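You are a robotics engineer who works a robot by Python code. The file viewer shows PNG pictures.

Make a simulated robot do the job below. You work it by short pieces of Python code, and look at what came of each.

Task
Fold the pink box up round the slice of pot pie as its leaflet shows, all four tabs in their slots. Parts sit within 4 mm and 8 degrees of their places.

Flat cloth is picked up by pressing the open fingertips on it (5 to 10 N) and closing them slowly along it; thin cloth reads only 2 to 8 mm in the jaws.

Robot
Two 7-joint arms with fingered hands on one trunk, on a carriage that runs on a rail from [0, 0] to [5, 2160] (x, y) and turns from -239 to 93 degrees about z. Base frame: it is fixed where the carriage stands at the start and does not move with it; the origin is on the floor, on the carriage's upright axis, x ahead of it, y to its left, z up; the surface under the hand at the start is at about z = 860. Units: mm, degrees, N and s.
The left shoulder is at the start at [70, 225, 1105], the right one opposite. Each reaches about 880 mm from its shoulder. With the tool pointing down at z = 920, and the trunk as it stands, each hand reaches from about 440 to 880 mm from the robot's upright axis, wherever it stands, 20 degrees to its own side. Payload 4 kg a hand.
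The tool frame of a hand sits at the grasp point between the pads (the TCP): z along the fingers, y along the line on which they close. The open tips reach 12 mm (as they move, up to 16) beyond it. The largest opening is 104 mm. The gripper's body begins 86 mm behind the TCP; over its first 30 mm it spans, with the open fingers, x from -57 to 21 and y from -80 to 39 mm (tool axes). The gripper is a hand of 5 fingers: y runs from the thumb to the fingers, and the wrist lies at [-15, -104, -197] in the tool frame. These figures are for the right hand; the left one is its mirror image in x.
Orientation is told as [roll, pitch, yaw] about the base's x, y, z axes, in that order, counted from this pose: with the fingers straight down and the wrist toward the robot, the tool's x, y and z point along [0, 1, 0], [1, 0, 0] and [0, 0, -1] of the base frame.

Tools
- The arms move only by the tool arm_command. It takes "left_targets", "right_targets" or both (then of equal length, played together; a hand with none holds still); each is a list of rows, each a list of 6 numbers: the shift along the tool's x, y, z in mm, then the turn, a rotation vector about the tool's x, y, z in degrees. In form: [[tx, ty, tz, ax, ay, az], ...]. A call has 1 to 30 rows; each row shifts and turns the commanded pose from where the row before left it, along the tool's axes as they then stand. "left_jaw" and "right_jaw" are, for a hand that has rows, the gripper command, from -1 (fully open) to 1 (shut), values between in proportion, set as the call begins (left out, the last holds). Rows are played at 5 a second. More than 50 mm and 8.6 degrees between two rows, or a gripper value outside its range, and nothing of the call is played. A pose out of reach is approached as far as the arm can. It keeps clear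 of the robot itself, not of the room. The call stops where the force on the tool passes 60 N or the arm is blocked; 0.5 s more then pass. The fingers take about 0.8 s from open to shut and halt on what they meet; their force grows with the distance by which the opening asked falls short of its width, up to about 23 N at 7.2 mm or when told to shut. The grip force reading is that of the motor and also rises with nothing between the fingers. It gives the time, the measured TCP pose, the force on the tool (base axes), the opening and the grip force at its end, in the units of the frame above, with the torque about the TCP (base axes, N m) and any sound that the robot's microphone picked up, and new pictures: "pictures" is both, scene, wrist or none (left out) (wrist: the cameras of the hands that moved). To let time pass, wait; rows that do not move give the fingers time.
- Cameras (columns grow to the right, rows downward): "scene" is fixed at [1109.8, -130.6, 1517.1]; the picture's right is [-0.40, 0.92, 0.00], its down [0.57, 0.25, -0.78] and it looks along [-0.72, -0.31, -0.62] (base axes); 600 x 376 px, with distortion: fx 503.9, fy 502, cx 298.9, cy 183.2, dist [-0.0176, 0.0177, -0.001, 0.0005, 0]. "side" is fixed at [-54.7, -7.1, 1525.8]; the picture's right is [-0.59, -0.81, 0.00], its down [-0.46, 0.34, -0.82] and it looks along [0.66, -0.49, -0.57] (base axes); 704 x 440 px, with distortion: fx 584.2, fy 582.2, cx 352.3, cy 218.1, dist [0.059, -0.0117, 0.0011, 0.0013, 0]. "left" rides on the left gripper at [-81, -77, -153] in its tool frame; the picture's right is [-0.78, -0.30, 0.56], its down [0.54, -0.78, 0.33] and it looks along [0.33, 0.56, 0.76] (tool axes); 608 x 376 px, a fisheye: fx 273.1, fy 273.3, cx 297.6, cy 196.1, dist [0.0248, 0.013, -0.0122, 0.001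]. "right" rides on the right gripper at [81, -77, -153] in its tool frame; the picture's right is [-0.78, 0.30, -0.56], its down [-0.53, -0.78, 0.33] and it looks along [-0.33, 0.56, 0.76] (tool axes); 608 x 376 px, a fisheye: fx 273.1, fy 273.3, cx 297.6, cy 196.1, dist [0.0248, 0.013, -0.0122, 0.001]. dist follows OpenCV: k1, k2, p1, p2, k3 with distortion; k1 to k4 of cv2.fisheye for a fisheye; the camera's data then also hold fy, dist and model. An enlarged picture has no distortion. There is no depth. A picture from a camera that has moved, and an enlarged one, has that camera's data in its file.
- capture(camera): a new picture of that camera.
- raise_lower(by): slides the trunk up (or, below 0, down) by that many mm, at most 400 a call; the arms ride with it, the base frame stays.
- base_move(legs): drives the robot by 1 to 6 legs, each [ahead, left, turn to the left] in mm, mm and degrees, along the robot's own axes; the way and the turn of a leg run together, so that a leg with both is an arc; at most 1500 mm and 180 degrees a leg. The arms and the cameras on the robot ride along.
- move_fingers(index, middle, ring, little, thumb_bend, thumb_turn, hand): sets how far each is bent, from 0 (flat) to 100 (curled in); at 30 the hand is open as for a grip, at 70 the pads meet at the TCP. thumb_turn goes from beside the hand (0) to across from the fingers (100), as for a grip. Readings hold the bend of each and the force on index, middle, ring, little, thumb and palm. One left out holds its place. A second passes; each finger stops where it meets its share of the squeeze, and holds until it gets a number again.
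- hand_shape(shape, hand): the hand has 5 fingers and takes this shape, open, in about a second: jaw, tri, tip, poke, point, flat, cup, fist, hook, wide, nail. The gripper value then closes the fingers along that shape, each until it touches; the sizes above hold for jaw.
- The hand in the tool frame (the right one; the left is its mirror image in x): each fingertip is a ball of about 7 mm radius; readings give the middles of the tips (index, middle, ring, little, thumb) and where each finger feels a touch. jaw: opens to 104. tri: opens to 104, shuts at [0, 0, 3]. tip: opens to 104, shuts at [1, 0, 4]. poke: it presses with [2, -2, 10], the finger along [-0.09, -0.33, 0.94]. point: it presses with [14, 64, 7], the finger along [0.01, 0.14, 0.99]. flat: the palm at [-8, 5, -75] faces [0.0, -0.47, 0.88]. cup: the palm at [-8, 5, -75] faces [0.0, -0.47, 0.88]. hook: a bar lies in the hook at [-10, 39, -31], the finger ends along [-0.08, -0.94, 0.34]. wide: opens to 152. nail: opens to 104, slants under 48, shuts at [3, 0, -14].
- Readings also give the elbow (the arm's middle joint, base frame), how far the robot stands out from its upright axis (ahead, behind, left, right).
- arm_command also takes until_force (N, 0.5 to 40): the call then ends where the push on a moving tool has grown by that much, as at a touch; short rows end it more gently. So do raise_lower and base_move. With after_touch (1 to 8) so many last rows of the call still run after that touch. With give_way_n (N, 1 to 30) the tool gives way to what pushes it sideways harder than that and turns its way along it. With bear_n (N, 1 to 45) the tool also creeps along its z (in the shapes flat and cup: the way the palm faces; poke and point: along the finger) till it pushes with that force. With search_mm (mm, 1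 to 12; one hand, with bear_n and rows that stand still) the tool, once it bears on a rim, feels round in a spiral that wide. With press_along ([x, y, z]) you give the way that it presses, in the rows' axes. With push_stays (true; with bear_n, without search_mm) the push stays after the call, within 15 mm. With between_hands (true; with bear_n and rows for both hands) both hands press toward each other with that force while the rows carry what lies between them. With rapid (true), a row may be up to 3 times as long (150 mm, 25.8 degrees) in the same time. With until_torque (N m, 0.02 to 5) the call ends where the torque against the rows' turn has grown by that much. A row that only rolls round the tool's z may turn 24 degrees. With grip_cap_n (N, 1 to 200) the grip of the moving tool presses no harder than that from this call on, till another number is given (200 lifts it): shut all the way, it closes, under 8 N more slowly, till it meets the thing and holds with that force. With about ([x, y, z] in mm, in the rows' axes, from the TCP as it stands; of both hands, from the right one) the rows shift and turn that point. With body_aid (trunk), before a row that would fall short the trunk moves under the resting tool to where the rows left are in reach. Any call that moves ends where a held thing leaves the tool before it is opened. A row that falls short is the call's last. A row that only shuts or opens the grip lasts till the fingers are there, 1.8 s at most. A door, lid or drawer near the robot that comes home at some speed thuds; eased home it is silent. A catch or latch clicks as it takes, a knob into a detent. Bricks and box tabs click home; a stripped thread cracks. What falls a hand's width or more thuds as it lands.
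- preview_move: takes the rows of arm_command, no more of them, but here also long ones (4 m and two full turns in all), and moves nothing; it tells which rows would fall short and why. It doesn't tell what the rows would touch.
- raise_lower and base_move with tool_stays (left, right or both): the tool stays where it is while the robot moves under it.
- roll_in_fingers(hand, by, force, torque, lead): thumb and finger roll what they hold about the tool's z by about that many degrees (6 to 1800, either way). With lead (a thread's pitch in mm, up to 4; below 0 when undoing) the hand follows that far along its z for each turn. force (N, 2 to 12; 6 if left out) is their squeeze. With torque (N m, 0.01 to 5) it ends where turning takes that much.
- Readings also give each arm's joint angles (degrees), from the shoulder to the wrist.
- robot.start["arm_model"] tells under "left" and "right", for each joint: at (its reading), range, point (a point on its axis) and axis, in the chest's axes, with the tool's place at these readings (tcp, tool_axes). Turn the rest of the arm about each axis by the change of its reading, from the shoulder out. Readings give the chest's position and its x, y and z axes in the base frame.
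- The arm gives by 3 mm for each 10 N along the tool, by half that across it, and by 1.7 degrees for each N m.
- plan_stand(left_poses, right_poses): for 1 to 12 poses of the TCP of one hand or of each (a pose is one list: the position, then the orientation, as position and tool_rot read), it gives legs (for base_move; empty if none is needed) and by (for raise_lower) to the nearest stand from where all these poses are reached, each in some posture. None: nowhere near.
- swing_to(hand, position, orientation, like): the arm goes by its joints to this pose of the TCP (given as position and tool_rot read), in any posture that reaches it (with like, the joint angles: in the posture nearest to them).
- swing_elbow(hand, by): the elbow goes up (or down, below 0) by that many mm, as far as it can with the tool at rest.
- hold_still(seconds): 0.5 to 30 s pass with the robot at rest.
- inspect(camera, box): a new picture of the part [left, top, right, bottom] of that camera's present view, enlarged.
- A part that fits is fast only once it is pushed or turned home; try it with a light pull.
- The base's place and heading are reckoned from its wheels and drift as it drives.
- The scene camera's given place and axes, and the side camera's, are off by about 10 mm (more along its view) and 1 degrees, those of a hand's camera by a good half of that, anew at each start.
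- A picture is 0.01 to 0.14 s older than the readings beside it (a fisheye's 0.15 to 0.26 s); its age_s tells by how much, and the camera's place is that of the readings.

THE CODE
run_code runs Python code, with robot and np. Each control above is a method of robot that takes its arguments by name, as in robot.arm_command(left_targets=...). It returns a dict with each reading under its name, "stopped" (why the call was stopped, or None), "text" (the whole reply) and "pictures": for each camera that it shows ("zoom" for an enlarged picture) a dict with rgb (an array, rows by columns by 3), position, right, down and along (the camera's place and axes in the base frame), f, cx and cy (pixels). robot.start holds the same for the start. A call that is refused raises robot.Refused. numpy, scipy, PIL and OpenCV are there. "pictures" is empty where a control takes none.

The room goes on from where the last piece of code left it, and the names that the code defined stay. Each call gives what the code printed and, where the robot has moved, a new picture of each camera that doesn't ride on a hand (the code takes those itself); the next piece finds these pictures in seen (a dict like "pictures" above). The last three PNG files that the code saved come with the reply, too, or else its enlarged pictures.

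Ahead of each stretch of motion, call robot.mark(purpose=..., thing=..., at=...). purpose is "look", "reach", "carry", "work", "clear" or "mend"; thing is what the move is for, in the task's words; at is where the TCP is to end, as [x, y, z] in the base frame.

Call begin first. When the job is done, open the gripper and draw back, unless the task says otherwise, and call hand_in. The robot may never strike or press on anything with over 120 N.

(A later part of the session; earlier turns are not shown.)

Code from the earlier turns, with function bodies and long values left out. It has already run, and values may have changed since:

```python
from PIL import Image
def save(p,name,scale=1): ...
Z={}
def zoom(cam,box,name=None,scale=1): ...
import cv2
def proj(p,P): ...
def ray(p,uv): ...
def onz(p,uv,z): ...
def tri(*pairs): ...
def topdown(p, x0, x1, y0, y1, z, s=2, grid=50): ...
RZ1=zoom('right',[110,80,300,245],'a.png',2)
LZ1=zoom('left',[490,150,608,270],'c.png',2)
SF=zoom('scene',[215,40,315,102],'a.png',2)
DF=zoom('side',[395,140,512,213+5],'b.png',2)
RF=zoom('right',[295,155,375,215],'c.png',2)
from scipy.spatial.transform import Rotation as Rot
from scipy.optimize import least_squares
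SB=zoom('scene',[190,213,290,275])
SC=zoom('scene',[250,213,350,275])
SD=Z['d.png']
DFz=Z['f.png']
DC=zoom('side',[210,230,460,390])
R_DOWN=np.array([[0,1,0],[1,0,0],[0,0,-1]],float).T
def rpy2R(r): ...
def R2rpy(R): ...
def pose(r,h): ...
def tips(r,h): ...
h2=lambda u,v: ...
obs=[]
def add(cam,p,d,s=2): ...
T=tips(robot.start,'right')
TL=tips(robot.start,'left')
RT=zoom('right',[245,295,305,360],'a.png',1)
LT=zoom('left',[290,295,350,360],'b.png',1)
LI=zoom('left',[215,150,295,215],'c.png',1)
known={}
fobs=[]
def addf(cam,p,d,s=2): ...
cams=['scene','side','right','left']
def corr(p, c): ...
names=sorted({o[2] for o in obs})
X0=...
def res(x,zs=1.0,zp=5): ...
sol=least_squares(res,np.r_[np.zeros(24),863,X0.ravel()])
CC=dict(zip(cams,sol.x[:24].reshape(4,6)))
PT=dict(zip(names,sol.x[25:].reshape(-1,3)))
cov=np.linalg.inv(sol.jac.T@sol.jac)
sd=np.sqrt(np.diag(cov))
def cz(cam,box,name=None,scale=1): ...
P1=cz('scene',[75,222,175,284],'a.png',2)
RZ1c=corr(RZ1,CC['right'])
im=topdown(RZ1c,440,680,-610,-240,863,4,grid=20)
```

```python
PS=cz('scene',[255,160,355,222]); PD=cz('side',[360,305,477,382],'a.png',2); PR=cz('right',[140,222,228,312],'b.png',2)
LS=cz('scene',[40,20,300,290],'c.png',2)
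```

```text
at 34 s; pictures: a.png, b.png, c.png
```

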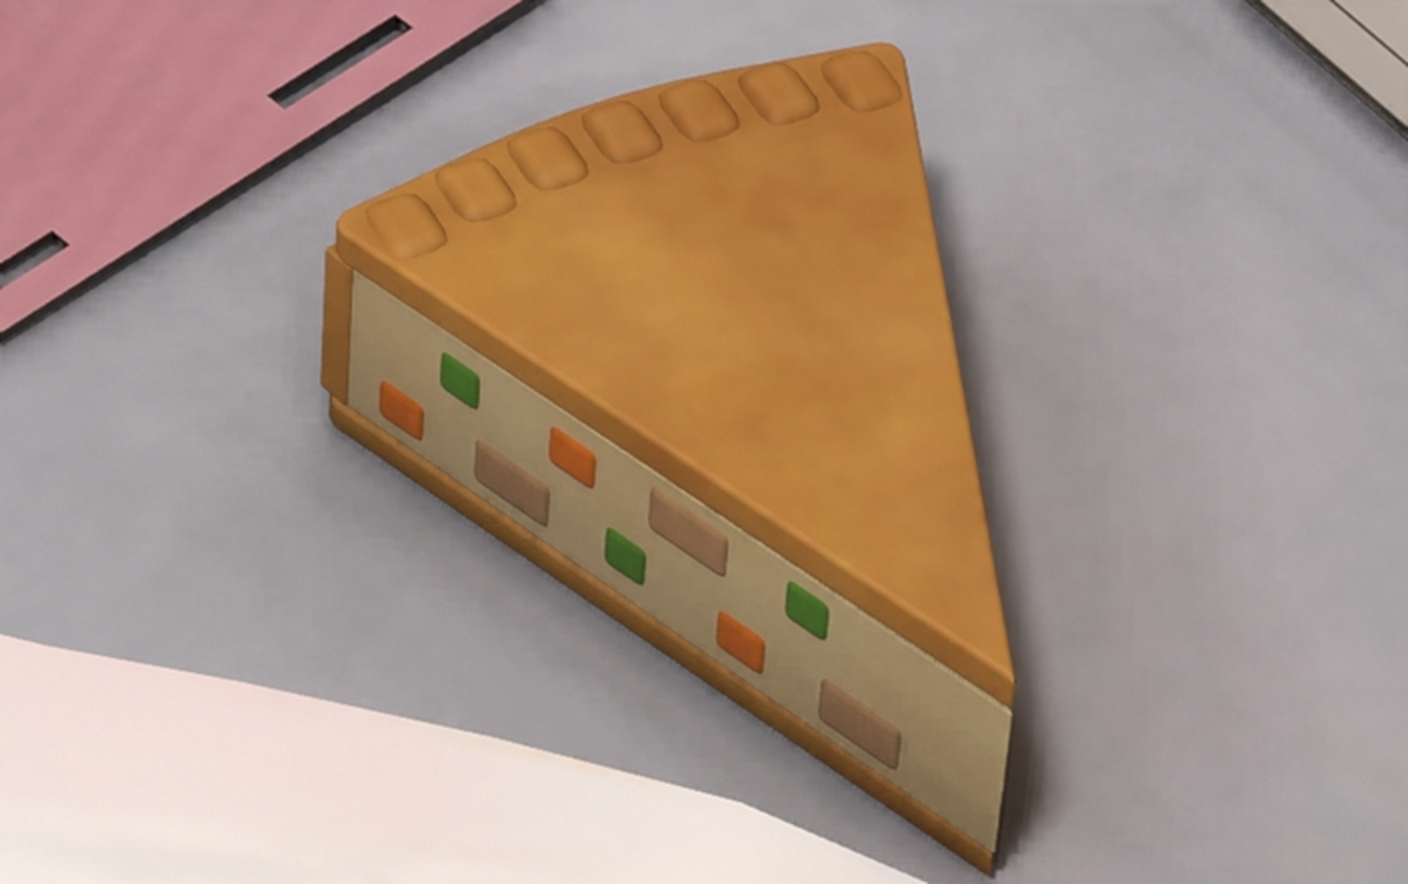

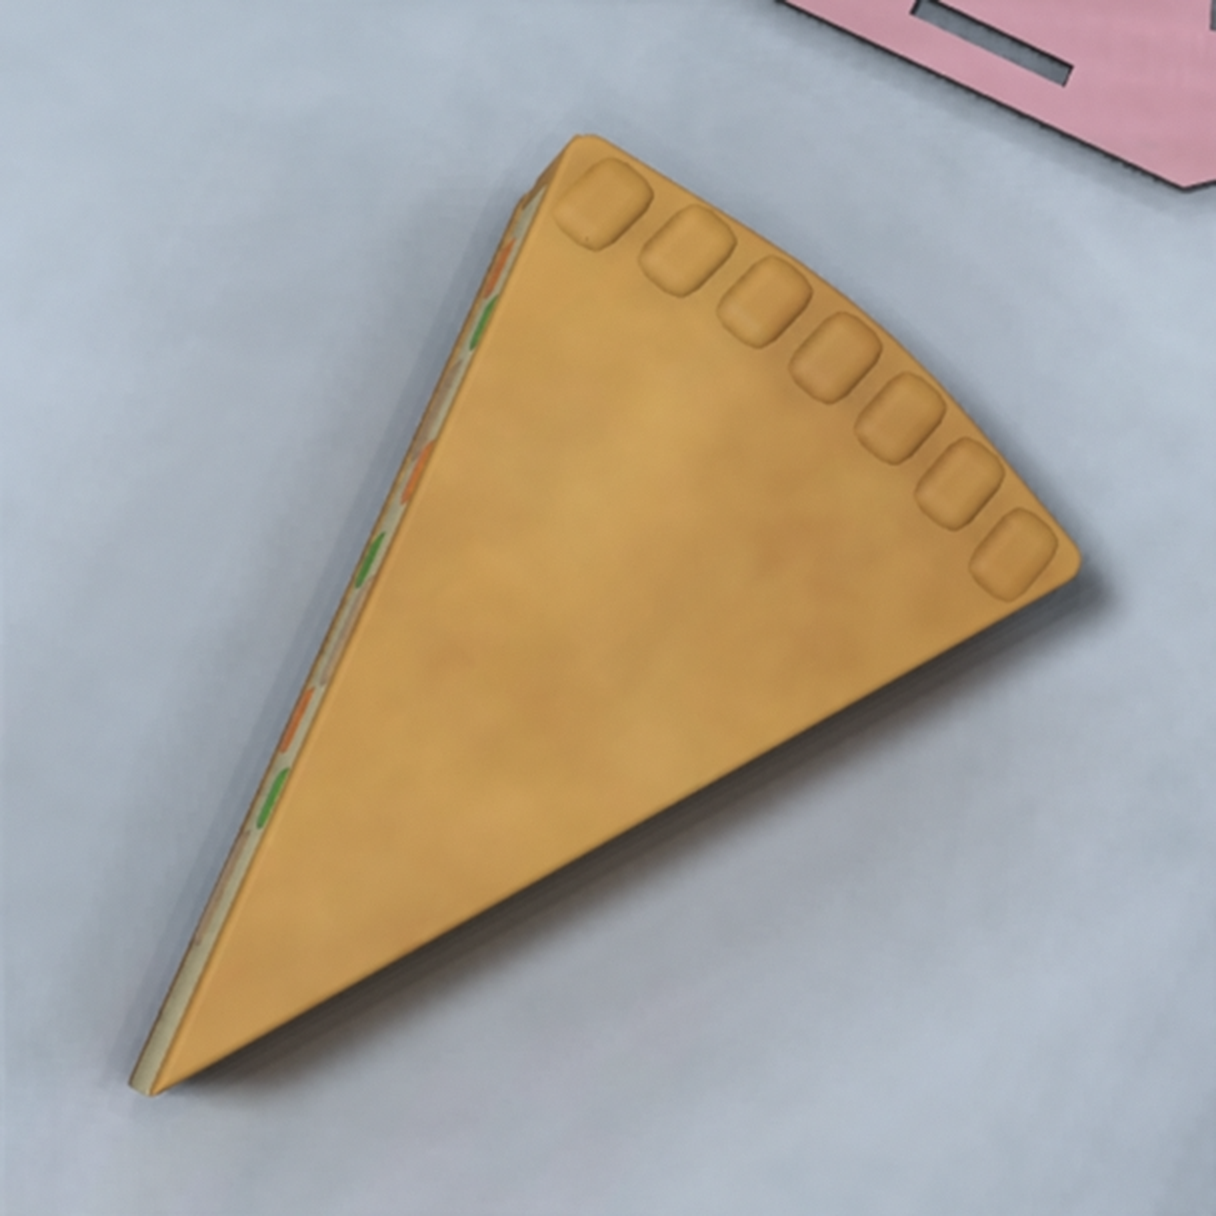

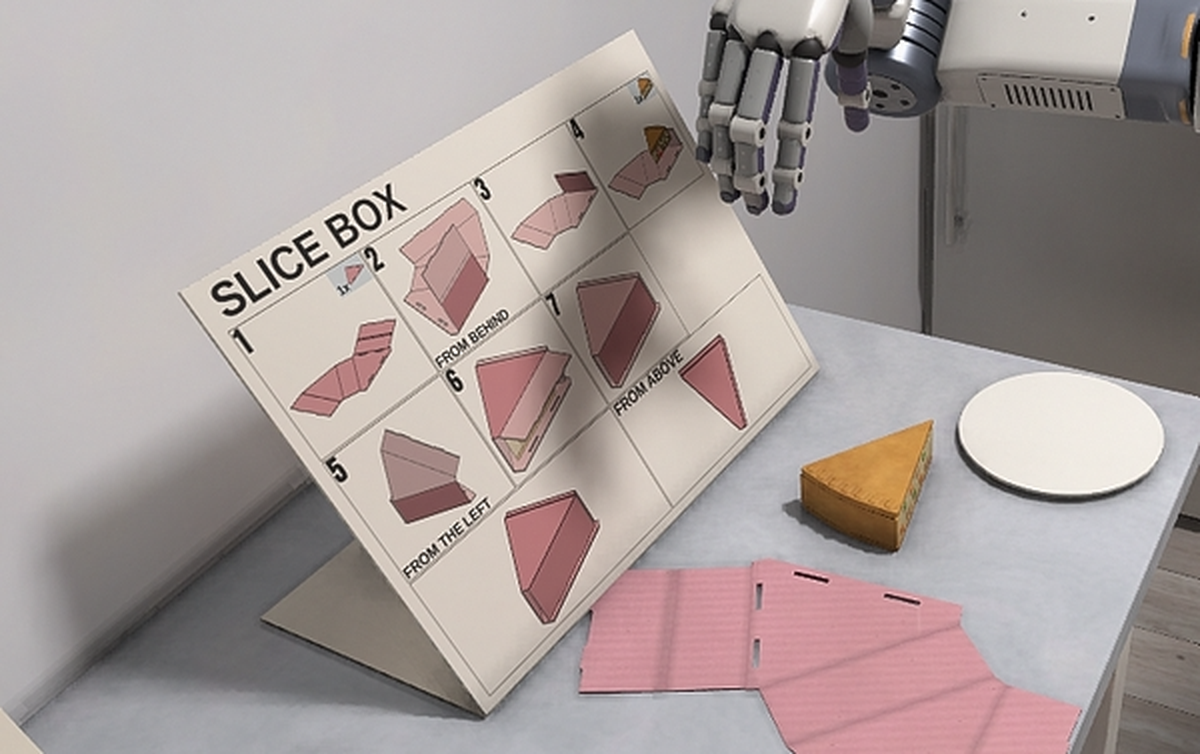

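```python
pie={}
pie['tip']=tri((PS,h2(817,128)),(PD,h2(1012,680)),(PR,h2(157,1092)))
pie['c1']=tri((PS,h2(668,535)),(PD,h2(337,222)),(PR,h2(580,132)))
pie['c2']=tri((PS,h2(250,335)),(PD,h2(900,42)),(PR,h2(1082,565)))
pie['b4']=tri((PS,h2(454,424)),(PD,h2(622,128)),(PR,h2(836,357)))
for k,v in pie.items(): print(k,v[0].round(1),v[1])
print('tip bottom',onz(PD,h2(993,876),860.5),'c1 bottom',onz(PS,h2(666,703),860.5))
# leaflet plane: bottom corners + rectangle constraint
bl=onz(P1,h2(1047,656),865); br=onz(LS,h2(819,370),865); print(bl,br,np.linalg.norm(bl-br))
e=(br-bl)/np.linalg.norm(br-bl)
def onplane(p,uv,P0,n):
    o,d=ray(p,uv); return o+d*((P0-o)@n)/(d@n)
tl=onplane(LS,h2(184,292),bl,e); tr=onplane(LS,h2(634,29),br,e); print(tl,tr)
up=(tl-bl)/np.linalg.norm(tl-bl); print(up,np.linalg.norm(tl-bl),np.degrees(np.arccos(up[2])))
LEAF=(bl,e,up,np.linalg.norm(br-bl),np.linalg.norm(tl-bl))
def rect_leaf(p,a0,a1,b0,b1,s=8):
    A,B=np.meshgrid(np.arange(a0,a1,1/s),np.arange(b1,b0,-1/s))
    P=bl+A.reshape(-1,1)*e+B.reshape(-1,1)*up
    uv=proj(p,P).reshape(A.shape+(2,)).astype(np.float32)
    return cv2.remap(np.ascontiguousarray(p['rgb']).astype(np.uint8),uv[...,0],uv[...,1],cv2.INTER_CUBIC)
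Image.fromarray(rect_leaf(LS,0,420,0,370,2.5)).save('a.png')
Q6=cz('scene',[130,135,230,197]); Q4=cz('scene',[160,45,260,107])
Image.fromarray(rect_leaf(Q6,105,215,125,235,9)).save('b.png')
Image.fromarray(rect_leaf(Q4,305,415,225,335,9)).save('c.png')
```

```text
tip [ 319.1 -436.4  895.6] [0.4, 0.8, 0.9]
c1 [ 427.9 -418.6  896.5] [0.6, 0.3, 0.3]
c2 [ 408.4 -500.6  896.5] [0.2, 0.3, 0.4]
b4 [ 417.7 -459.6  897.7] [0.1, 0.3, 0.3]
tip bottom [ 318.49898481 -435.24918535  860.5       ] c1 bottom [ 427.59652037 -418.5119029   860.5       ]
[ 666.57558809 -590.71688295  865.        ] [ 252.97606144 -561.287523    865.        ] 414.64521662964535
[ 656.14688722 -737.28159755 1125.50557759] [ 242.52059617 -708.22838378 1125.75994562]
[-0.03486843 -0.49004014  0.87100221] 299.0871600763932 29.424687493662866
at 36 s; pictures: a.png, b.png, c.png
```

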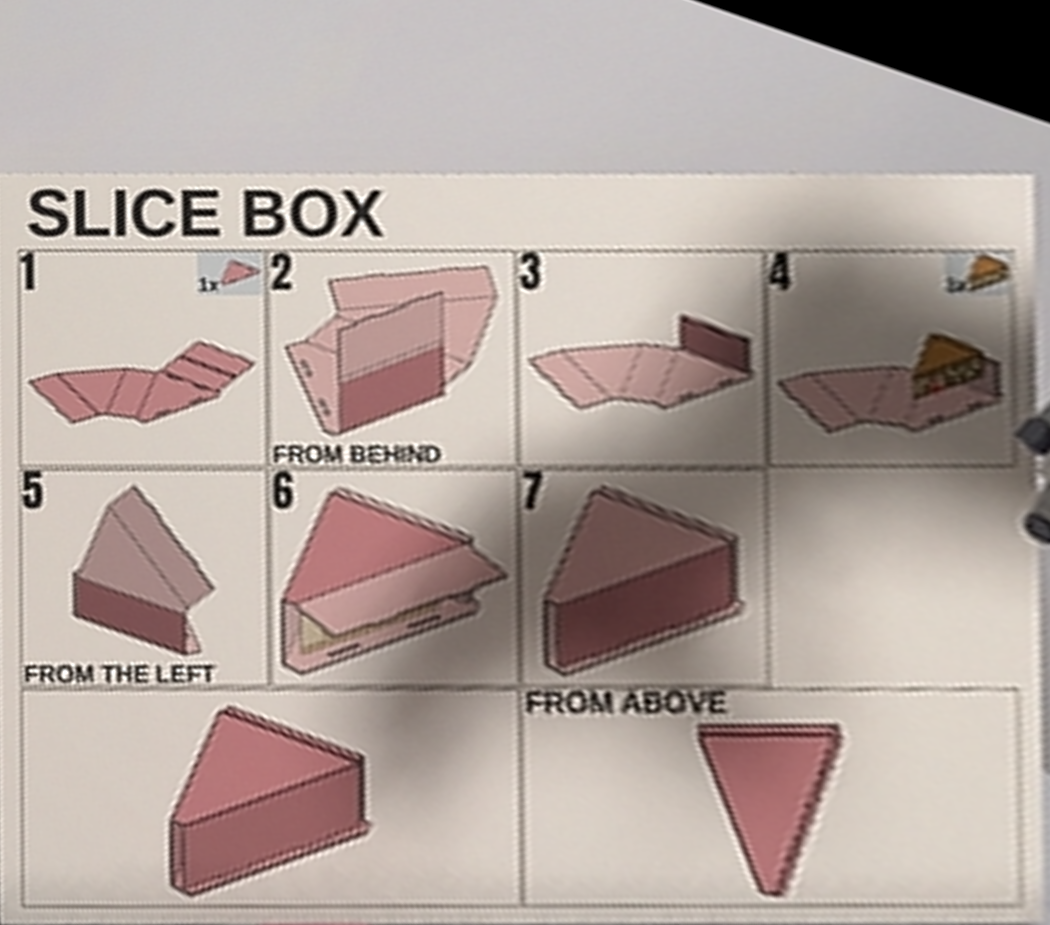

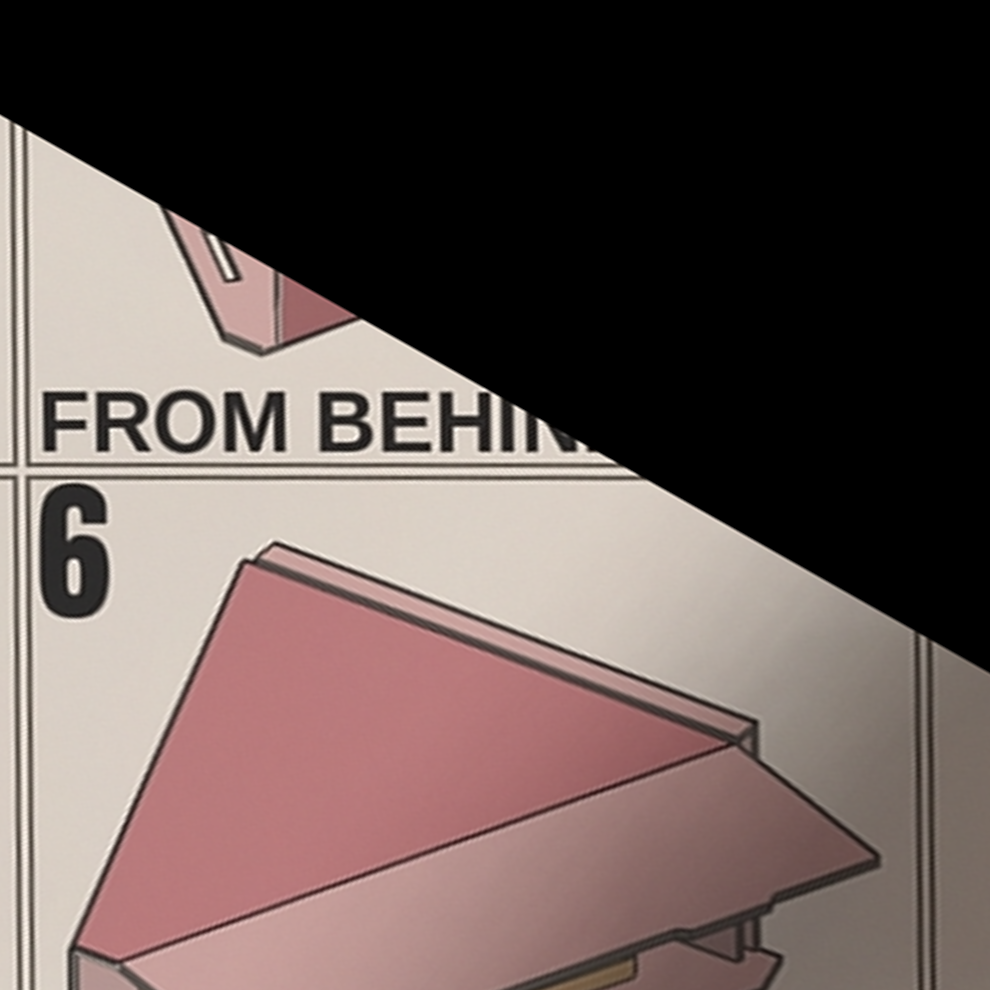

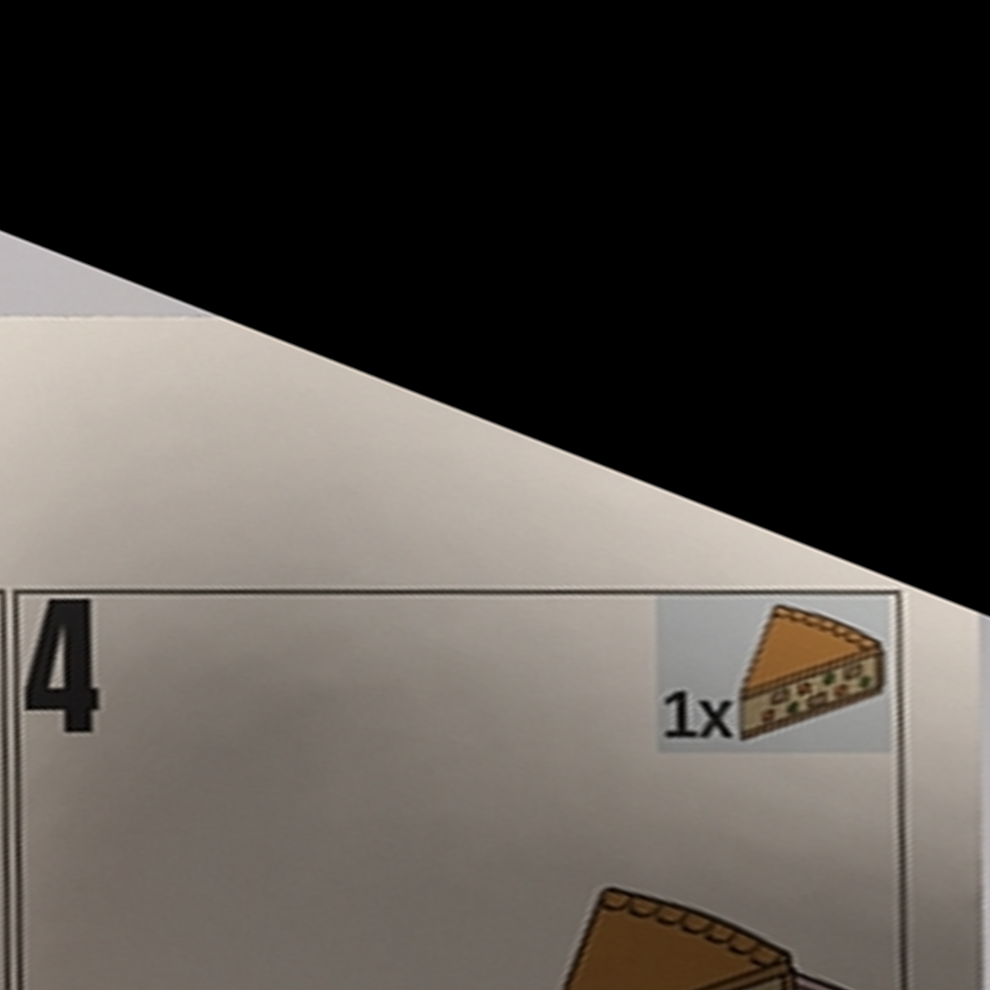

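```python
Image.fromarray(rect_leaf(Q6,105,210,92,187,11)).save('b.png')
Image.fromarray(rect_leaf(Q4,305,410,185,250,11)).save('c.png')
```

```text
at 36 s; pictures: b.png, c.png
```

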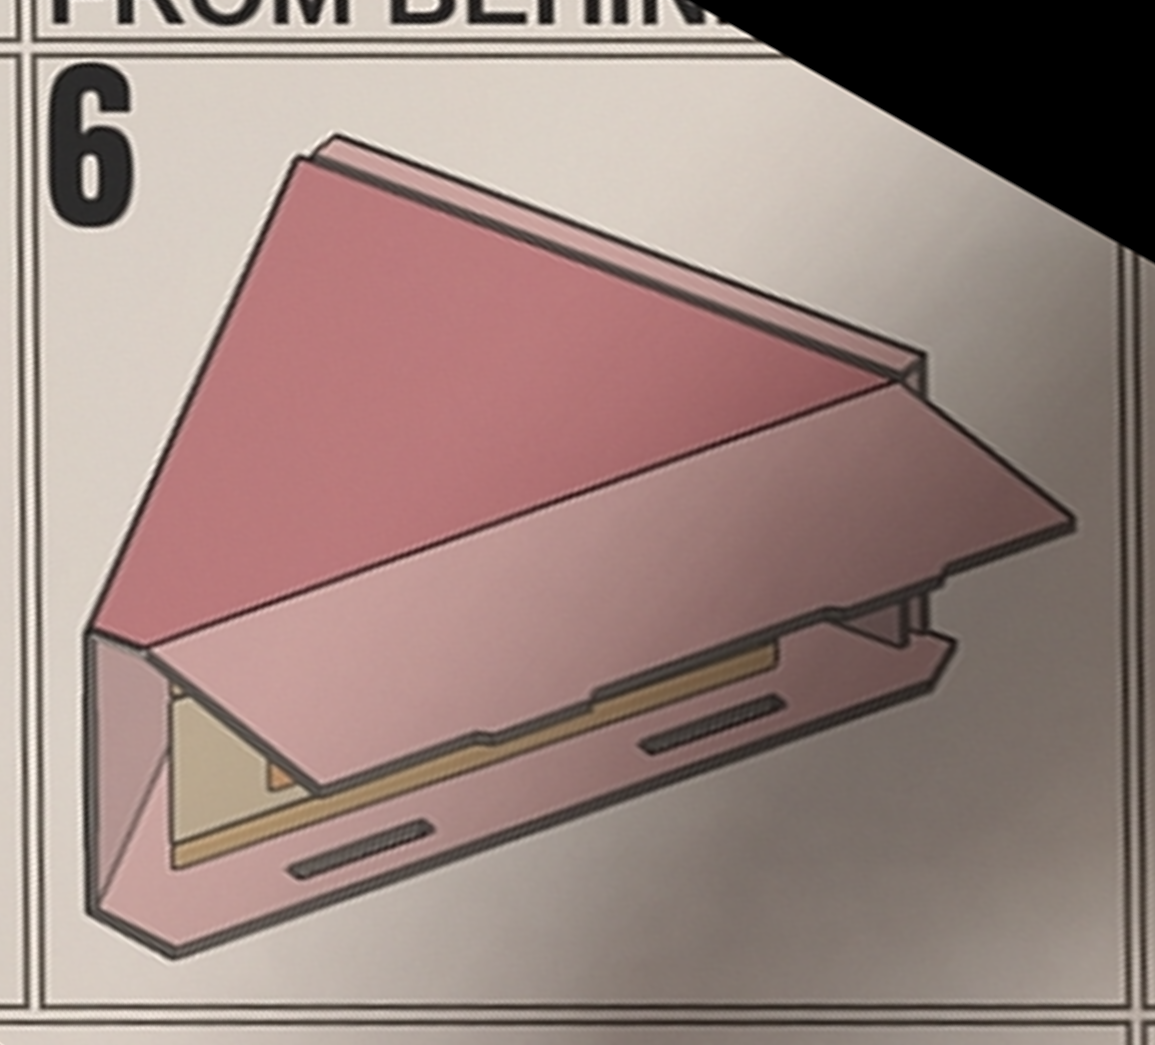

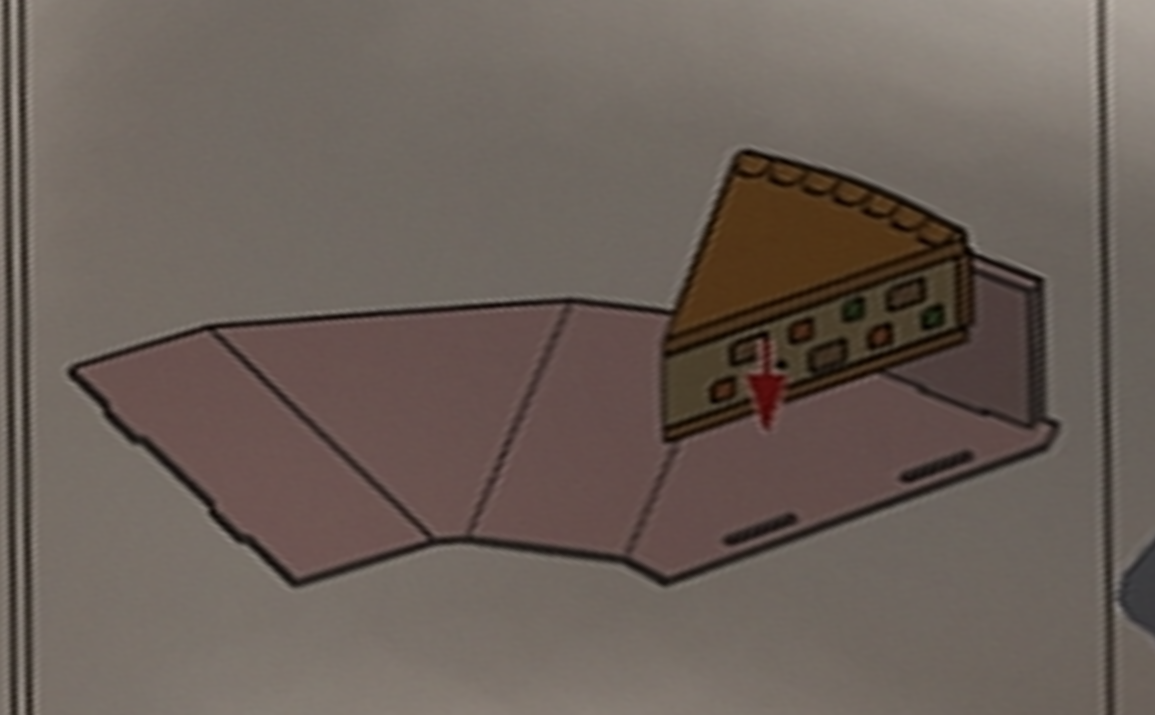

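```python
np.set_printoptions(suppress=True,precision=2,linewidth=160)
unit=lambda v:np.array(v,float)/np.linalg.norm(v)
d1=unit((PT['B6']-PT['B2'])[:2]); d2=unit((PT['B5']-PT['B4'])[:2]); a0=unit(d1+d2); u0=np.array([a0[1],-a0[0]])
mid=(PT['S1']+PT['S2'])[:2]/2; O0=mid-a0*((mid-PT['B1'][:2])@a0+(mid-PT['B3'][:2])@a0)/2
print('O',O0,'a',a0,'u',u0,np.degrees(np.arctan2(a0[1],a0[0])),np.degrees(np.arccos(d1@d2))/2)
BL={n:np.array([(PT[n][:2]-O0)@u0,(PT[n][:2]-O0)@a0]) for n in names}
for n in names: print(n,BL[n])
dr=dict(B6=(98,908),B5=(175,948),B4=(930,683),B3=(954,641),S4=(361,850),S3=(713,724))
A=np.array([[*BL[k],1] for k in dr]); B=np.array(list(dr.values()),float)
M=np.linalg.lstsq(A,B,rcond=None)[0]; print(A@M-B)
inv=lambda q:np.linalg.solve(M[:2].T,np.array(q,float)-M[2])
print('pie tip',inv((174,868)),'corner',inv((777,664)),np.linalg.norm(inv((174,868))-inv((777,664))))
t=pie['tip'][0][:2];c1=pie['c1'][0][:2];c2=pie['c2'][0][:2]
print(np.linalg.norm(c1-t),np.linalg.norm(c2-t),np.linalg.norm(c1-c2),np.degrees(np.arccos(unit(c1-t)@unit(c2-t))),unit(unit(c1-t)+unit(c2-t)))
```

```text
O [ 535.55 -478.69] a [-0.43  0.9 ] u [0.9  0.43] 115.68283600982485 21.335016947684696
A1 [  54.7  -103.51]
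B1 [55.69  0.08]
B2 [55.86  8.34]
B3 [-59.95  -0.08]
B4 [-63.34  11.15]
B5 [-12.62 141.01]
B6 [  5.12 138.24]
F1 [204.78 146.45]
F2 [ 80.1  206.72]
L1 [184.29 102.46]
L2 [ 58.63 163.11]
S1 [25.99  5.87]
S2 [-25.99   5.93]
S3 [-42.67  41.15]
S4 [-19.14 101.56]
W1 [102.35  26.63]
W2 [ 51.52 156.37]
[[ 0.36 -1.23]
 [ 0.63  0.89]
 [-0.51 -2.42]
 [ 2.07  1.32]
 [-0.47  0.2 ]
 [-2.09  1.24]]
pie tip [  2.16 122.47] corner [-40.32  21.05] 109.961074454615
110.29773258816338 110.03598586665106 84.30121426222271 44.99031984315034 [ 0.97 -0.23]
at 36 s; pictures: none, as the robot has not moved
```

```python
AM=robot.start['arm_model']
def fk(h,q):
    m=AM[h]; R=np.eye(3); t=np.zeros(3); pts=[]
    for i in range(7):
        pt=np.array(m['point'][i]); pts.append(R@pt+t)
        Ri=Rot.from_rotvec(unit(m['axis'][i])*(q[i]-m['at'][i]),degrees=True).as_matrix()
        t=R@(pt-Ri@pt)+t; R=R@Ri
    return R@np.array(m['tcp'])+t, R@np.array(m['tool_axes']).T, pts
def Rz(d): return Rot.from_euler('z',d,degrees=True).as_matrix()
def ik(h,p,R,H,zc=1104,q0=None):
    pc=Rz(-H)@(np.array(p,float)-[0,0,zc]); Rc=Rz(-H)@R
    lo,hi=np.array(AM[h]['range']).T; mid=(lo+hi)/2; half=(hi-lo)/2
    def f(q):
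        a,b,_=fk(h,q); return np.r_[a-pc,5*Rot.from_matrix(Rc.T@b).as_rotvec(degrees=True),1.0*((q-mid)/half)**3]
    s=least_squares(f,np.clip(AM[h]['at'] if q0 is None else q0,lo+1,hi-1),bounds=(lo,hi))
    q=s.x; el=Rz(H)@fk(h,q)[2][3]+[0,0,zc]
    return q,np.linalg.norm(s.fun[:6]),np.min(np.minimum(q-lo,hi-q)),el
def Rt(yaw,pitch=0,roll=0):
    # yaw about z; pitch>0 tips the fingers back toward the wrist side (wrist goes up), roll about the forward axis
    return Rz(yaw)@Rot.from_euler('y',pitch,degrees=True).as_matrix()@Rot.from_euler('x',roll,degrees=True).as_matrix()@R_DOWN
keys=[('left',[560,-368,875],Rt(-64)),('left',[610,-490,870],Rt(-49)),('left',[610,-490,870],Rt(-49,25)),('left',[560,-430,900],Rt(-49)),
 ('right',[420,-420,860],Rt(30)),('right',[400,-380,860],Rt(10)),
 ('left',[388,-453,880],Rt(-103)),('left',[528,-395,880],Rt(-139)),('right',[388,-453,880],Rt(77)),('right',[528,-395,880],Rt(41)),
 ('left',[600,-110,850],Rt(-100,-20)),('left',[620,-290,960],Rt(-110))]
for H in (-20,-30,-40):
    print('H',H)
    for h,p,R in keys:
        q,e,mg,el=ik(h,p,R,H); print(h,p,R2rpy(R).round(0),q.round(0),round(e,1),round(mg),el.round(0))
```

```text
H -20
left [560, -368, 875] [  0.   0. -64.] [ 81.  -2. -81.  58.  67. -58.  18.] 0.0 21 [ 447.   42. 1057.]
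left [610, -490, 870] [  0.   0. -49.] [ 85. -23. -90.  23.  72. -46.  24.] 54.3 0 [ 377.  -59. 1078.]
left [610, -490, 870] [  0.  25. -49.] [ 88. -23. -90.  21.  84. -63.  17.] 123.2 0 [ 378.  -59. 1093.]
left [560, -430, 900] [  0.   0. -49.] [ 87. -18. -83.  36.  65. -59.  30.] 0.0 5 [ 397.  -39. 1089.]
right [420, -420, 860] [ 0.  0. 30.] [ 59.  63. -59. 106.  86. -60. -14.] 0.0 38 [  28. -565. 1027.]
right [400, -380, 860] [ 0.  0. 10.] [ 62.  65. -66. 121.  64. -60.  26.] 0.0 23 [  20. -568. 1037.]
left [388, -453, 880] [   0.    0. -103.] [ 83. -18. -83.  51.  89. -57. -18.] 0.0 5 [ 397.  -36. 1065.]
left [528, -395, 880] [   0.    0. -139.] [ 87. -23. -89.  10. 125. -82. -89.] 37.1 0 [ 377.  -59. 1091.]
right [388, -453, 880] [ 0.  0. 77.] [ 72.  60. -69.  87. 116. -83. -73.] 0.0 32 [  59. -565. 1053.]
right [528, -395, 880] [ 0.  0. 41.] [ 71.  43. -64.  81.  92. -67. -30.] 0.0 48 [ 147. -527. 1028.]
left [600, -110, 850] [   0.  -20. -100.] [ 51.  34. -43.  81. 100. -68. -55.] 0.0 47 [425. 276. 935.]
left [620, -290, 960] [   0.    0. -110.] [ 90.  -6. -66.  23. 100. -82. -62.] 0.0 17 [ 441.   23. 1113.]
H -30
left [560, -368, 875] [  0.   0. -64.] [ 79.  14. -77.  72.  61. -62.  26.] 0.0 37 [ 490.   50. 1044.]
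left [610, -490, 870] [  0.   0. -49.] [ 85. -23. -78.   7.  68. -50.  14.] 14.5 0 [ 364. -122. 1084.]
left [610, -490, 870] [  0.  25. -49.] [ 86. -23. -43.   7.  39. -69.  10.] 86.4 0 [ 368. -119. 1096.]
left [560, -430, 900] [  0.   0. -49.] [ 85.   0. -82.  57.  58. -65.  41.] 0.0 23 [ 458.  -24. 1078.]
right [420, -420, 860] [ 0.  0. 30.] [ 67.  47. -66.  97.  85. -63. -17.] 0.0 47 [  26. -550. 1017.]
right [400, -380, 860] [ 0.  0. 10.] [ 69.  50. -72. 113.  65. -62.  23.] 0.0 31 [  14. -555. 1025.]
left [388, -453, 880] [   0.    0. -103.] [ 81.  -2. -80.  67.  81. -58.  -7.] 0.0 21 [ 447.  -36. 1052.]
left [528, -395, 880] [   0.    0. -139.] [ 86. -15. -58.   7.  93. -88. -88.] 4.7 5 [ 400.  -94. 1090.]
right [388, -453, 880] [ 0.  0. 77.] [ 77.  43. -74.  77. 115. -85. -75.] 0.0 30 [  60. -548. 1052.]
right [528, -395, 880] [ 0.  0. 41.] [ 75.  27. -67.  69.  92. -69. -35.] 0.0 46 [ 143. -499. 1029.]
left [600, -110, 850] [   0.  -20. -100.] [ 40.  47. -32.  90. 100. -66. -52.] 0.0 49 [437. 286. 930.]
left [620, -290, 960] [   0.    0. -110.] [ 86.  17. -68.  51. 101. -79. -49.] 0.0 36 [ 500.   66. 1088.]
H -40
left [560, -368, 875] [  0.   0. -64.] [ 77.  30. -76.  85.  59. -64.  32.] 0.0 51 [ 524.   51. 1040.]
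left [610, -490, 870] [  0.   0. -49.] [ 82.   2. -75.  38.  56. -59.  30.] 0.0 25 [ 450.  -98. 1061.]
left [610, -490, 870] [  0.  25. -49.] [ 86. -14. -28.   7.  25. -74.   9.] 53.8 5 [ 392. -152. 1097.]
left [560, -430, 900] [  0.   0. -49.] [ 84.  17. -81.  72.  55. -69.  49.] 0.0 40 [ 503.  -22. 1073.]
right [420, -420, 860] [ 0.  0. 30.] [ 71.  32. -69.  87.  86. -64. -21.] 0.0 51 [  22. -526. 1013.]
right [400, -380, 860] [ 0.  0. 10.] [ 72.  35. -75. 104.  66. -62.  18.] 0.0 40 [   5. -533. 1020.]
left [388, -453, 880] [   0.    0. -103.] [ 78.  13. -77.  79.  76. -61.   2.] 0.0 36 [ 486.  -42. 1039.]
left [528, -395, 880] [   0.    0. -139.] [ 80.  12. -69.  44. 104. -83. -70.] 0.0 32 [ 487.  -46. 1052.]
right [388, -453, 880] [ 0.  0. 77.] [ 80.  26. -76.  64. 114. -88. -80.] 0.0 27 [  62. -518. 1056.]
right [528, -395, 880] [ 0.  0. 41.] [ 78.   9. -69.  53.  94. -70. -43.] 0.0 32 [ 141. -459. 1042.]
left [600, -110, 850] [   0.  -20. -100.] [ 19.  56. -11.  98. 102. -65. -51.] 0.0 46 [442. 289. 929.]
left [620, -290, 960] [   0.    0. -110.] [ 84.  36. -67.  66. 102. -77. -42.] 0.0 38 [ 535.   83. 1079.]
at 36 s; pictures: none, as the robot has not moved
```

```python
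keys=[('right',[600,-490,860],Rt(-49)),('right',[600,-490,860],Rt(-49,25)),('right',[575,-500,860],Rt(-64,25)),('right',[560,-430,900],Rt(-49)),('right',[550,-420,900],Rt(-49,-25)),
 ('left',[545,-285,860],Rt(-100,10)),('left',[560,-240,860],Rt(-110,10)),('left',[600,-290,860],Rt(-125,10)),
 ('right',[388,-453,880],Rt(77)),('right',[528,-395,880],Rt(41)),
 ('left',[600,-110,850],Rt(-100,-20)),('left',[620,-290,930],Rt(-120)),('left',[620,-290,930],Rt(-140))]
for H in (-20,-28,-35):
    print('H',H)
    for h,p,R in keys:
        q,e,mg,el=ik(h,p,R,H); print(h,p,R2rpy(R).round(0),q.round(0),round(e,1),round(mg),el.round(0))
```

```text
H -20
right [600, -490, 860] [  0.   0. -49.] [ 81.  33. -82.  70.  47. -76.  70.] 0.0 39 [ 208. -492. 1059.]
right [600, -490, 860] [  0.  25. -49.] [ 86.  19. -80.  32.  73. -82.  42.] 0.0 30 [ 266. -432. 1082.]
right [575, -500, 860] [ -0.  25. -64.] [ 87.  26. -87.  45.  76. -84.  63.] 0.0 31 [ 237. -468. 1088.]
right [560, -430, 900] [  0.   0. -49.] [ 91.  36. -92.  87.  54. -82.  83.] 0.0 33 [ 195. -507. 1108.]
right [550, -420, 900] [ -0. -25. -49.] [ 35.   8. -23. 103. -25. -90.  42.] 0.0 25 [ 173. -344.  839.]
left [545, -285, 860] [   0.   10. -100.] [ 81.   5. -79.  60.  89. -70. -28.] 0.0 28 [ 462.   81. 1053.]
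left [560, -240, 860] [   0.   10. -110.] [ 80.  10. -78.  62.  94. -74. -42.] 0.0 33 [ 471.  113. 1052.]
left [600, -290, 860] [   0.   10. -125.] [ 85. -17. -64.   7.  89. -85. -83.] 4.5 5 [ 403.  -32. 1088.]
right [388, -453, 880] [ 0.  0. 77.] [ 72.  60. -69.  87. 116. -83. -73.] 0.0 32 [  59. -565. 1053.]
right [528, -395, 880] [ 0.  0. 41.] [ 71.  43. -64.  81.  92. -67. -30.] 0.0 48 [ 147. -527. 1028.]
left [600, -110, 850] [   0.  -20. -100.] [ 51.  34. -43.  81. 100. -68. -55.] 0.0 47 [425. 276. 935.]
left [620, -290, 930] [   0.    0. -120.] [ 90. -13. -57.   7.  94. -87. -80.] 7.9 5 [ 418.  -12. 1116.]
left [620, -290, 930] [   0.    0. -140.] [ 91. -13. -68.   7. 105. -94. -97.] 36.3 5 [ 416.  -15. 1116.]
H -28
right [600, -490, 860] [  0.   0. -49.] [ 81.  18. -80.  58.  46. -73.  64.] 0.0 41 [ 202. -462. 1054.]
right [600, -490, 860] [  0.  25. -49.] [ 87.  -2. -62.   7.  56. -78.  30.] 12.7 5 [ 270. -362. 1093.]
right [575, -500, 860] [ -0.  25. -64.] [ 86.   6. -77.  21.  68. -83.  51.] 0.0 19 [ 250. -403. 1084.]
right [560, -430, 900] [  0.   0. -49.] [ 90.  23. -91.  78.  54. -80.  79.] 0.0 35 [ 184. -484. 1104.]
right [550, -420, 900] [ -0. -25. -49.] [ 46.  10. -41.  95. -16. -90.  54.] 0.0 25 [ 158. -389.  879.]
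left [545, -285, 860] [   0.   10. -100.] [ 79.  18. -78.  71.  87. -70. -22.] 0.0 41 [ 495.   90. 1047.]
left [560, -240, 860] [   0.   10. -110.] [ 79.  24. -77.  73.  93. -73. -36.] 0.0 42 [ 501.  124. 1047.]
left [600, -290, 860] [   0.   10. -125.] [ 82.   7. -74.  40.  98. -82. -66.] 0.0 30 [ 474.   25. 1061.]
right [388, -453, 880] [ 0.  0. 77.] [ 77.  47. -73.  79. 115. -85. -75.] 0.0 30 [  59. -552. 1052.]
right [528, -395, 880] [ 0.  0. 41.] [ 74.  30. -66.  71.  92. -69. -34.] 0.0 46 [ 144. -506. 1028.]
left [600, -110, 850] [   0.  -20. -100.] [ 42.  45. -34.  89. 100. -66. -52.] 0.0 49 [435. 284. 931.]
left [620, -290, 930] [   0.    0. -120.] [ 85.   9. -67.  37. 103. -84. -66.] 0.0 31 [ 482.   37. 1083.]
left [620, -290, 930] [   0.    0. -140.] [ 90.  -5. -59.   7.  96. -98. -96.] 10.4 5 [ 442.  -36. 1116.]
H -35
right [600, -490, 860] [  0.   0. -49.] [ 81.   5. -79.  45.  46. -70.  59.] 0.0 28 [ 200. -425. 1057.]
right [600, -490, 860] [  0.  25. -49.] [ 87. -10. -69.   7.  62. -75.  31.] 35.2 5 [ 243. -353. 1093.]
right [575, -500, 860] [ -0.  25. -64.] [ 87.  -9. -66.   7.  56. -79.  45.] 18.8 5 [ 241. -360. 1093.]
right [560, -430, 900] [  0.   0. -49.] [ 89.  12. -89.  68.  53. -78.  74.] 0.0 35 [ 175. -459. 1098.]
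right [550, -420, 900] [ -0. -25. -49.] [ 74.  15. -80.  88.  12. -87.  83.] 0.0 28 [ 151. -466. 1014.]
left [545, -285, 860] [   0.   10. -100.] [ 78.  29. -77.  80.  86. -70. -17.] 0.0 45 [ 518.   95. 1046.]
left [560, -240, 860] [   0.   10. -110.] [ 78.  35. -76.  82.  93. -72. -32.] 0.0 43 [ 522.  130. 1047.]
left [600, -290, 860] [   0.   10. -125.] [ 80.  21. -75.  54.  99. -80. -59.] 0.0 35 [ 508.   44. 1055.]
right [388, -453, 880] [ 0.  0. 77.] [ 79.  35. -75.  71. 115. -87. -77.] 0.0 28 [  60. -534. 1054.]
right [528, -395, 880] [ 0.  0. 41.] [ 76.  18. -68.  62.  92. -69. -39.] 0.0 41 [ 141. -481. 1034.]
left [600, -110, 850] [   0.  -20. -100.] [ 31.  52. -22.  94. 101. -66. -51.] 0.0 49 [441. 288. 929.]
left [620, -290, 930] [   0.    0. -120.] [ 83.  23. -67.  52. 104. -82. -59.] 0.0 33 [ 514.   58. 1071.]
left [620, -290, 930] [   0.    0. -140.] [ 87.  13. -70.  31. 109. -95. -85.] 0.0 20 [ 496.    2. 1093.]
at 36 s; pictures: none, as the robot has not moved
```

```python
S={'r':robot.start}
def show(r,hands=('left','right'),fing=True):
    S['r']=r
    print('t',r.get('time_s'),'stopped:',r['stopped'],'| base',r.get('robot x, y, heading'),'chest',r.get('chest position'))
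    for h in hands:
        print(' ',h,r[h+'_position'],r[h+'_tool_rot'],'F',r[h+'_contact_force'],'T',r[h+'_ft_torque'],'w',r[h+'_grip_width'],'gf',r[h+'_grip_force'],r[h+'_shape'])
        if fing:
            print('    bend',r[h+'_bend'],'ff',r[h+'_finger forces'],'q',r[h+'_joint angles'],'elbow',r[h+'_elbow'])
            print('    tips(tool)',r[h+'_fingertips']); print('    tips(base)',tips(r,h).round(1).tolist())
    std={'stopped','text','time_s','pictures','robot x, y, heading','chest position','chest axes','stands out','trunk travel left (down, up)'}
    for k,v in r.items():
        if k in std or any(k==h+'_'+s for h in ('left','right') for s in ('position','tool_rot','contact_force','ft_torque','grip_width','grip_force','shape','bend','finger forces','fingertips','joint angles','elbow')): continue
        print('  *',k,v)
robot.mark(purpose='reach',thing='pink box blank',at=[559,-281,1183])
r=robot.base_move(legs=[[0,0,-25]],tool_stays='right'); show(r)
r=robot.hand_shape(shape='flat',hand='left'); show(r,('left',))
```

```text
t 40.7 stopped: None | base [-2.7, 1.5, -25.0] chest [0.1, -0.2, 1103.7]
  left [560.3, -278.8, 1182.7] [0.0, 0.1, -24.8] F [-0.1, -0.1, -0.4] T [-0.02, 0.01, 0.01] w 104.0 gf 0.1 jaw
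    bend [30.0, 30.0, 30.0, 30.0, 30.0, 97.0] ff [0.0, 0.1, 0.0, 0.0, 0.1, 0.0] q [95.3, -3.8, -40.3, 66.1, 34.9, -113.7, 42.3] elbow [446.3, -0.9, 1152.5]
    tips(tool) [[-5.7, 58.6, 3.3], [10.8, 59.0, 4.5], [27.7, 59.9, 0.2], [42.5, 56.7, -19.7], [-0.2, -58.8, 2.4]]
    tips(base) [[611.1, -308.6, 1179.3], [618.4, -293.7, 1178.1], [626.3, -278.8, 1182.4], [629.6, -264.0, 1202.3], [506.8, -254.3, 1180.4]]
  right [394.9, -484.1, 1132.9] [-0.2, 0.1, 0.3] F [0.9, 0.3, 0.3] T [0.01, 0.01, -0.02] w 103.8 gf 0.1 jaw
    bend [30.0, 30.0, 30.0, 30.0, 30.0, 97.0] ff [0.0, 0.1, 0.0, 0.0, 0.1, 0.0] q [-26.9, 130.5, 40.9, 95.3, 122.4, -56.0, 5.6] elbow [-28.3, -510.1, 1304.3]
    tips(tool) [[6.0, 58.4, 3.6], [-10.8, 59.6, 3.9], [-27.7, 58.2, 0.6], [-42.8, 56.9, -18.8], [0.0, -59.3, 2.9]]
    tips(base) [[453.3, -477.8, 1129.2], [454.5, -494.6, 1128.9], [453.2, -511.5, 1132.3], [452.1, -526.5, 1151.7], [335.6, -484.4, 1130.1]]
t 41.6 stopped: None | base [-2.7, 1.5, -25.0] chest [-0.1, -0.3, 1103.7]
  left [560.2, -279.0, 1182.8] [0.0, 0.1, -24.8] F [0.6, 0.1, 0.5] T [0.02, -0.01, 0.0] w 0.0 gf 0.0 flat
    bend [4.0, 3.0, 6.0, 8.0, 32.0, 9.0] ff [0.0, 0.0, 0.0, 0.1, 0.0, 0.0] q [95.3, -3.8, -40.3, 66.1, 34.9, -113.7, 42.3] elbow [446.3, -0.9, 1152.5]
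    tips(tool) [[-10.7, 91.2, -17.6], [11.3, 102.2, -16.4], [31.8, 91.6, -18.5], [53.0, 69.9, -30.3], [-46.5, 52.7, -45.3]]
    tips(base) [[638.5, -327.0, 1200.2], [657.7, -311.6, 1199.0], [656.7, -288.6, 1201.1], [645.9, -260.2, 1213.0], [588.6, -343.3, 1228.0]]
at 42 s; pictures: scene, side
```

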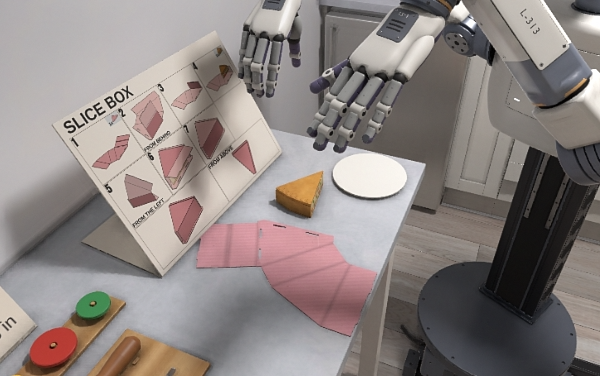

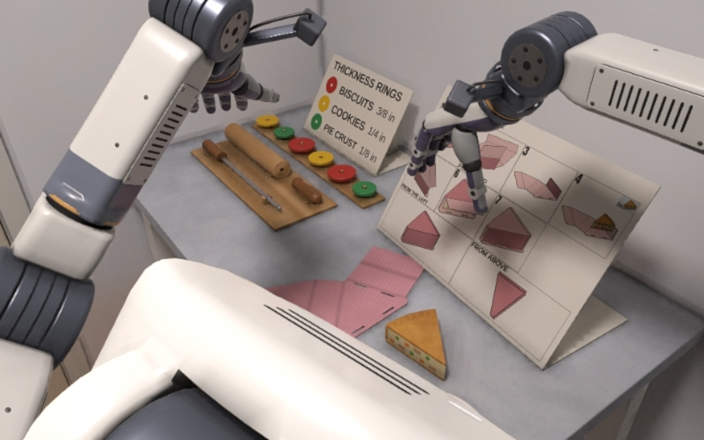

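```python
from scipy.spatial.transform import Slerp
def cur(h): return pose(S['r'],h)
def rows_of(p,R,poses):
    rows=[]
    for q,Q in poses:
        rows.append([*(R.T@(np.array(q)-p)),*Rot.from_matrix(R.T@Q).as_rotvec(degrees=True)]); p,R=np.array(q,float),Q
    return [[round(float(v),3) for v in r] for r in rows]
def path(way,step=35,astep=7,n=None,ease=True,pt=None,smooth=0):
    # way: list of (p,R); pt: tool point that is interpolated along the line
    pt=np.zeros(3) if pt is None else np.array(pt,float)
    P=np.array([np.array(p,float)+R@pt for p,R in way]); Rs=Rot.from_matrix([R for p,R in way])
    L=[max(np.linalg.norm(P[i+1]-P[i])/step,np.degrees((Rs[i].inv()*Rs[i+1]).magnitude())/astep,1e-6) for i in range(len(way)-1)]
    s=np.r_[0,np.cumsum(L)]
    if n is None: n=max(1,int(np.ceil(s[-1]+(1.5 if ease and s[-1]>2 else 0))))
    w=np.ones(n)
    if ease and n>3: w[0]=w[-1]=0.45; w[1]=w[-2]=0.85
    t=np.minimum(np.cumsum(w)/w.sum()*s[-1],s[-1]); sl=Slerp(s,Rs)
    Q=sl(t).as_matrix(); X=np.stack([np.interp(t,s,P[:,k]) for k in range(3)],1)
    for _ in range(smooth):
        XX=np.vstack([P[0],X]); X[:-1]=0.25*XX[:-2]+0.5*XX[1:-1]+0.25*XX[2:]
    return [(x-q@pt,q) for x,q in zip(X,Q)]
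def go(h,way,step=35,astep=7,n=None,ease=True,pt=None,smooth=0,jaw=None,start=None,dry=False,fing=True,**kw):
    p,R=cur(h) if start is None else start
    rows=rows_of(p,R,path([(p,R)]+list(way),step,astep,n,ease,pt,smooth))
    if dry:
        r=robot.preview_move(**{h+'_targets':rows}); print(len(rows),r['text']); return r
    a={h+'_targets':rows}
    if jaw is not None: a[h+'_jaw']=jaw
    r=robot.arm_command(**a,**kw); show(r,(h,),fing); return r
FR={'O':O0.copy(),'ang':np.degrees(np.arctan2(u0[1],u0[0]))}   # blank frame: u axis at ang, a axis at ang+90
def W(u,a,z=0,fr=None):
    fr=fr or FR; return np.r_[fr['O'],0]+Rz(fr['ang'])@np.array([u,a,z],float)
def Winv(P,fr=None):
    fr=fr or FR; return (np.array(P,float)-np.r_[fr['O'],0])@Rz(fr['ang'])
ZB=863.1
SF2=zoom('scene',[215,40,315,102]); 
g=lambda p:cv2.cvtColor(p['rgb'].astype(np.uint8),cv2.COLOR_RGB2GRAY)
tpl=g(SF)[120:350,210:400]; m=cv2.matchTemplate(g(SF2),tpl,cv2.TM_CCOEFF_NORMED); print('right hand shift px',np.array(cv2.minMaxLoc(m)[3])-[210,120],'pred',(proj(corr(SF2,CC['scene']),tips(S['r'],'right'))-proj(corr(SF,CC['scene']),T)).mean(0))
LM=np.array([11.3,102.2,-16.4])
Rpin=Rt(-80,-6,-1)
print((np.array(S['r']['left_fingertips'])-LM)@Rpin.T)
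ppin=W(8,86,ZB+7)-Rpin@LM; print(ppin)
go('left',[(ppin+[0,0,25],Rpin)],dry=True);
```

```text
right hand shift px [2 5] pred [3.64 5.74]
[[-23.57   7.12   0.43]
 [  0.     0.     0.  ]
 [ 18.36  14.13   0.62]
 [ 35.48  40.27   9.72]
 [-65.51  41.61  24.57]]
[ 476.73 -301.3   843.31]
11 every row is in reach
left fingertips at the last pose, as now bent (base frame): [[482.0, -395.0, 903.0], [505.0, -401.0, 898.0], [525.0, -388.0, 902.0], [542.0, -360.0, 908.0], [447.0, -359.0, 922.0]]
at 44 s; pictures: scene, side, 044_zoom.png
```

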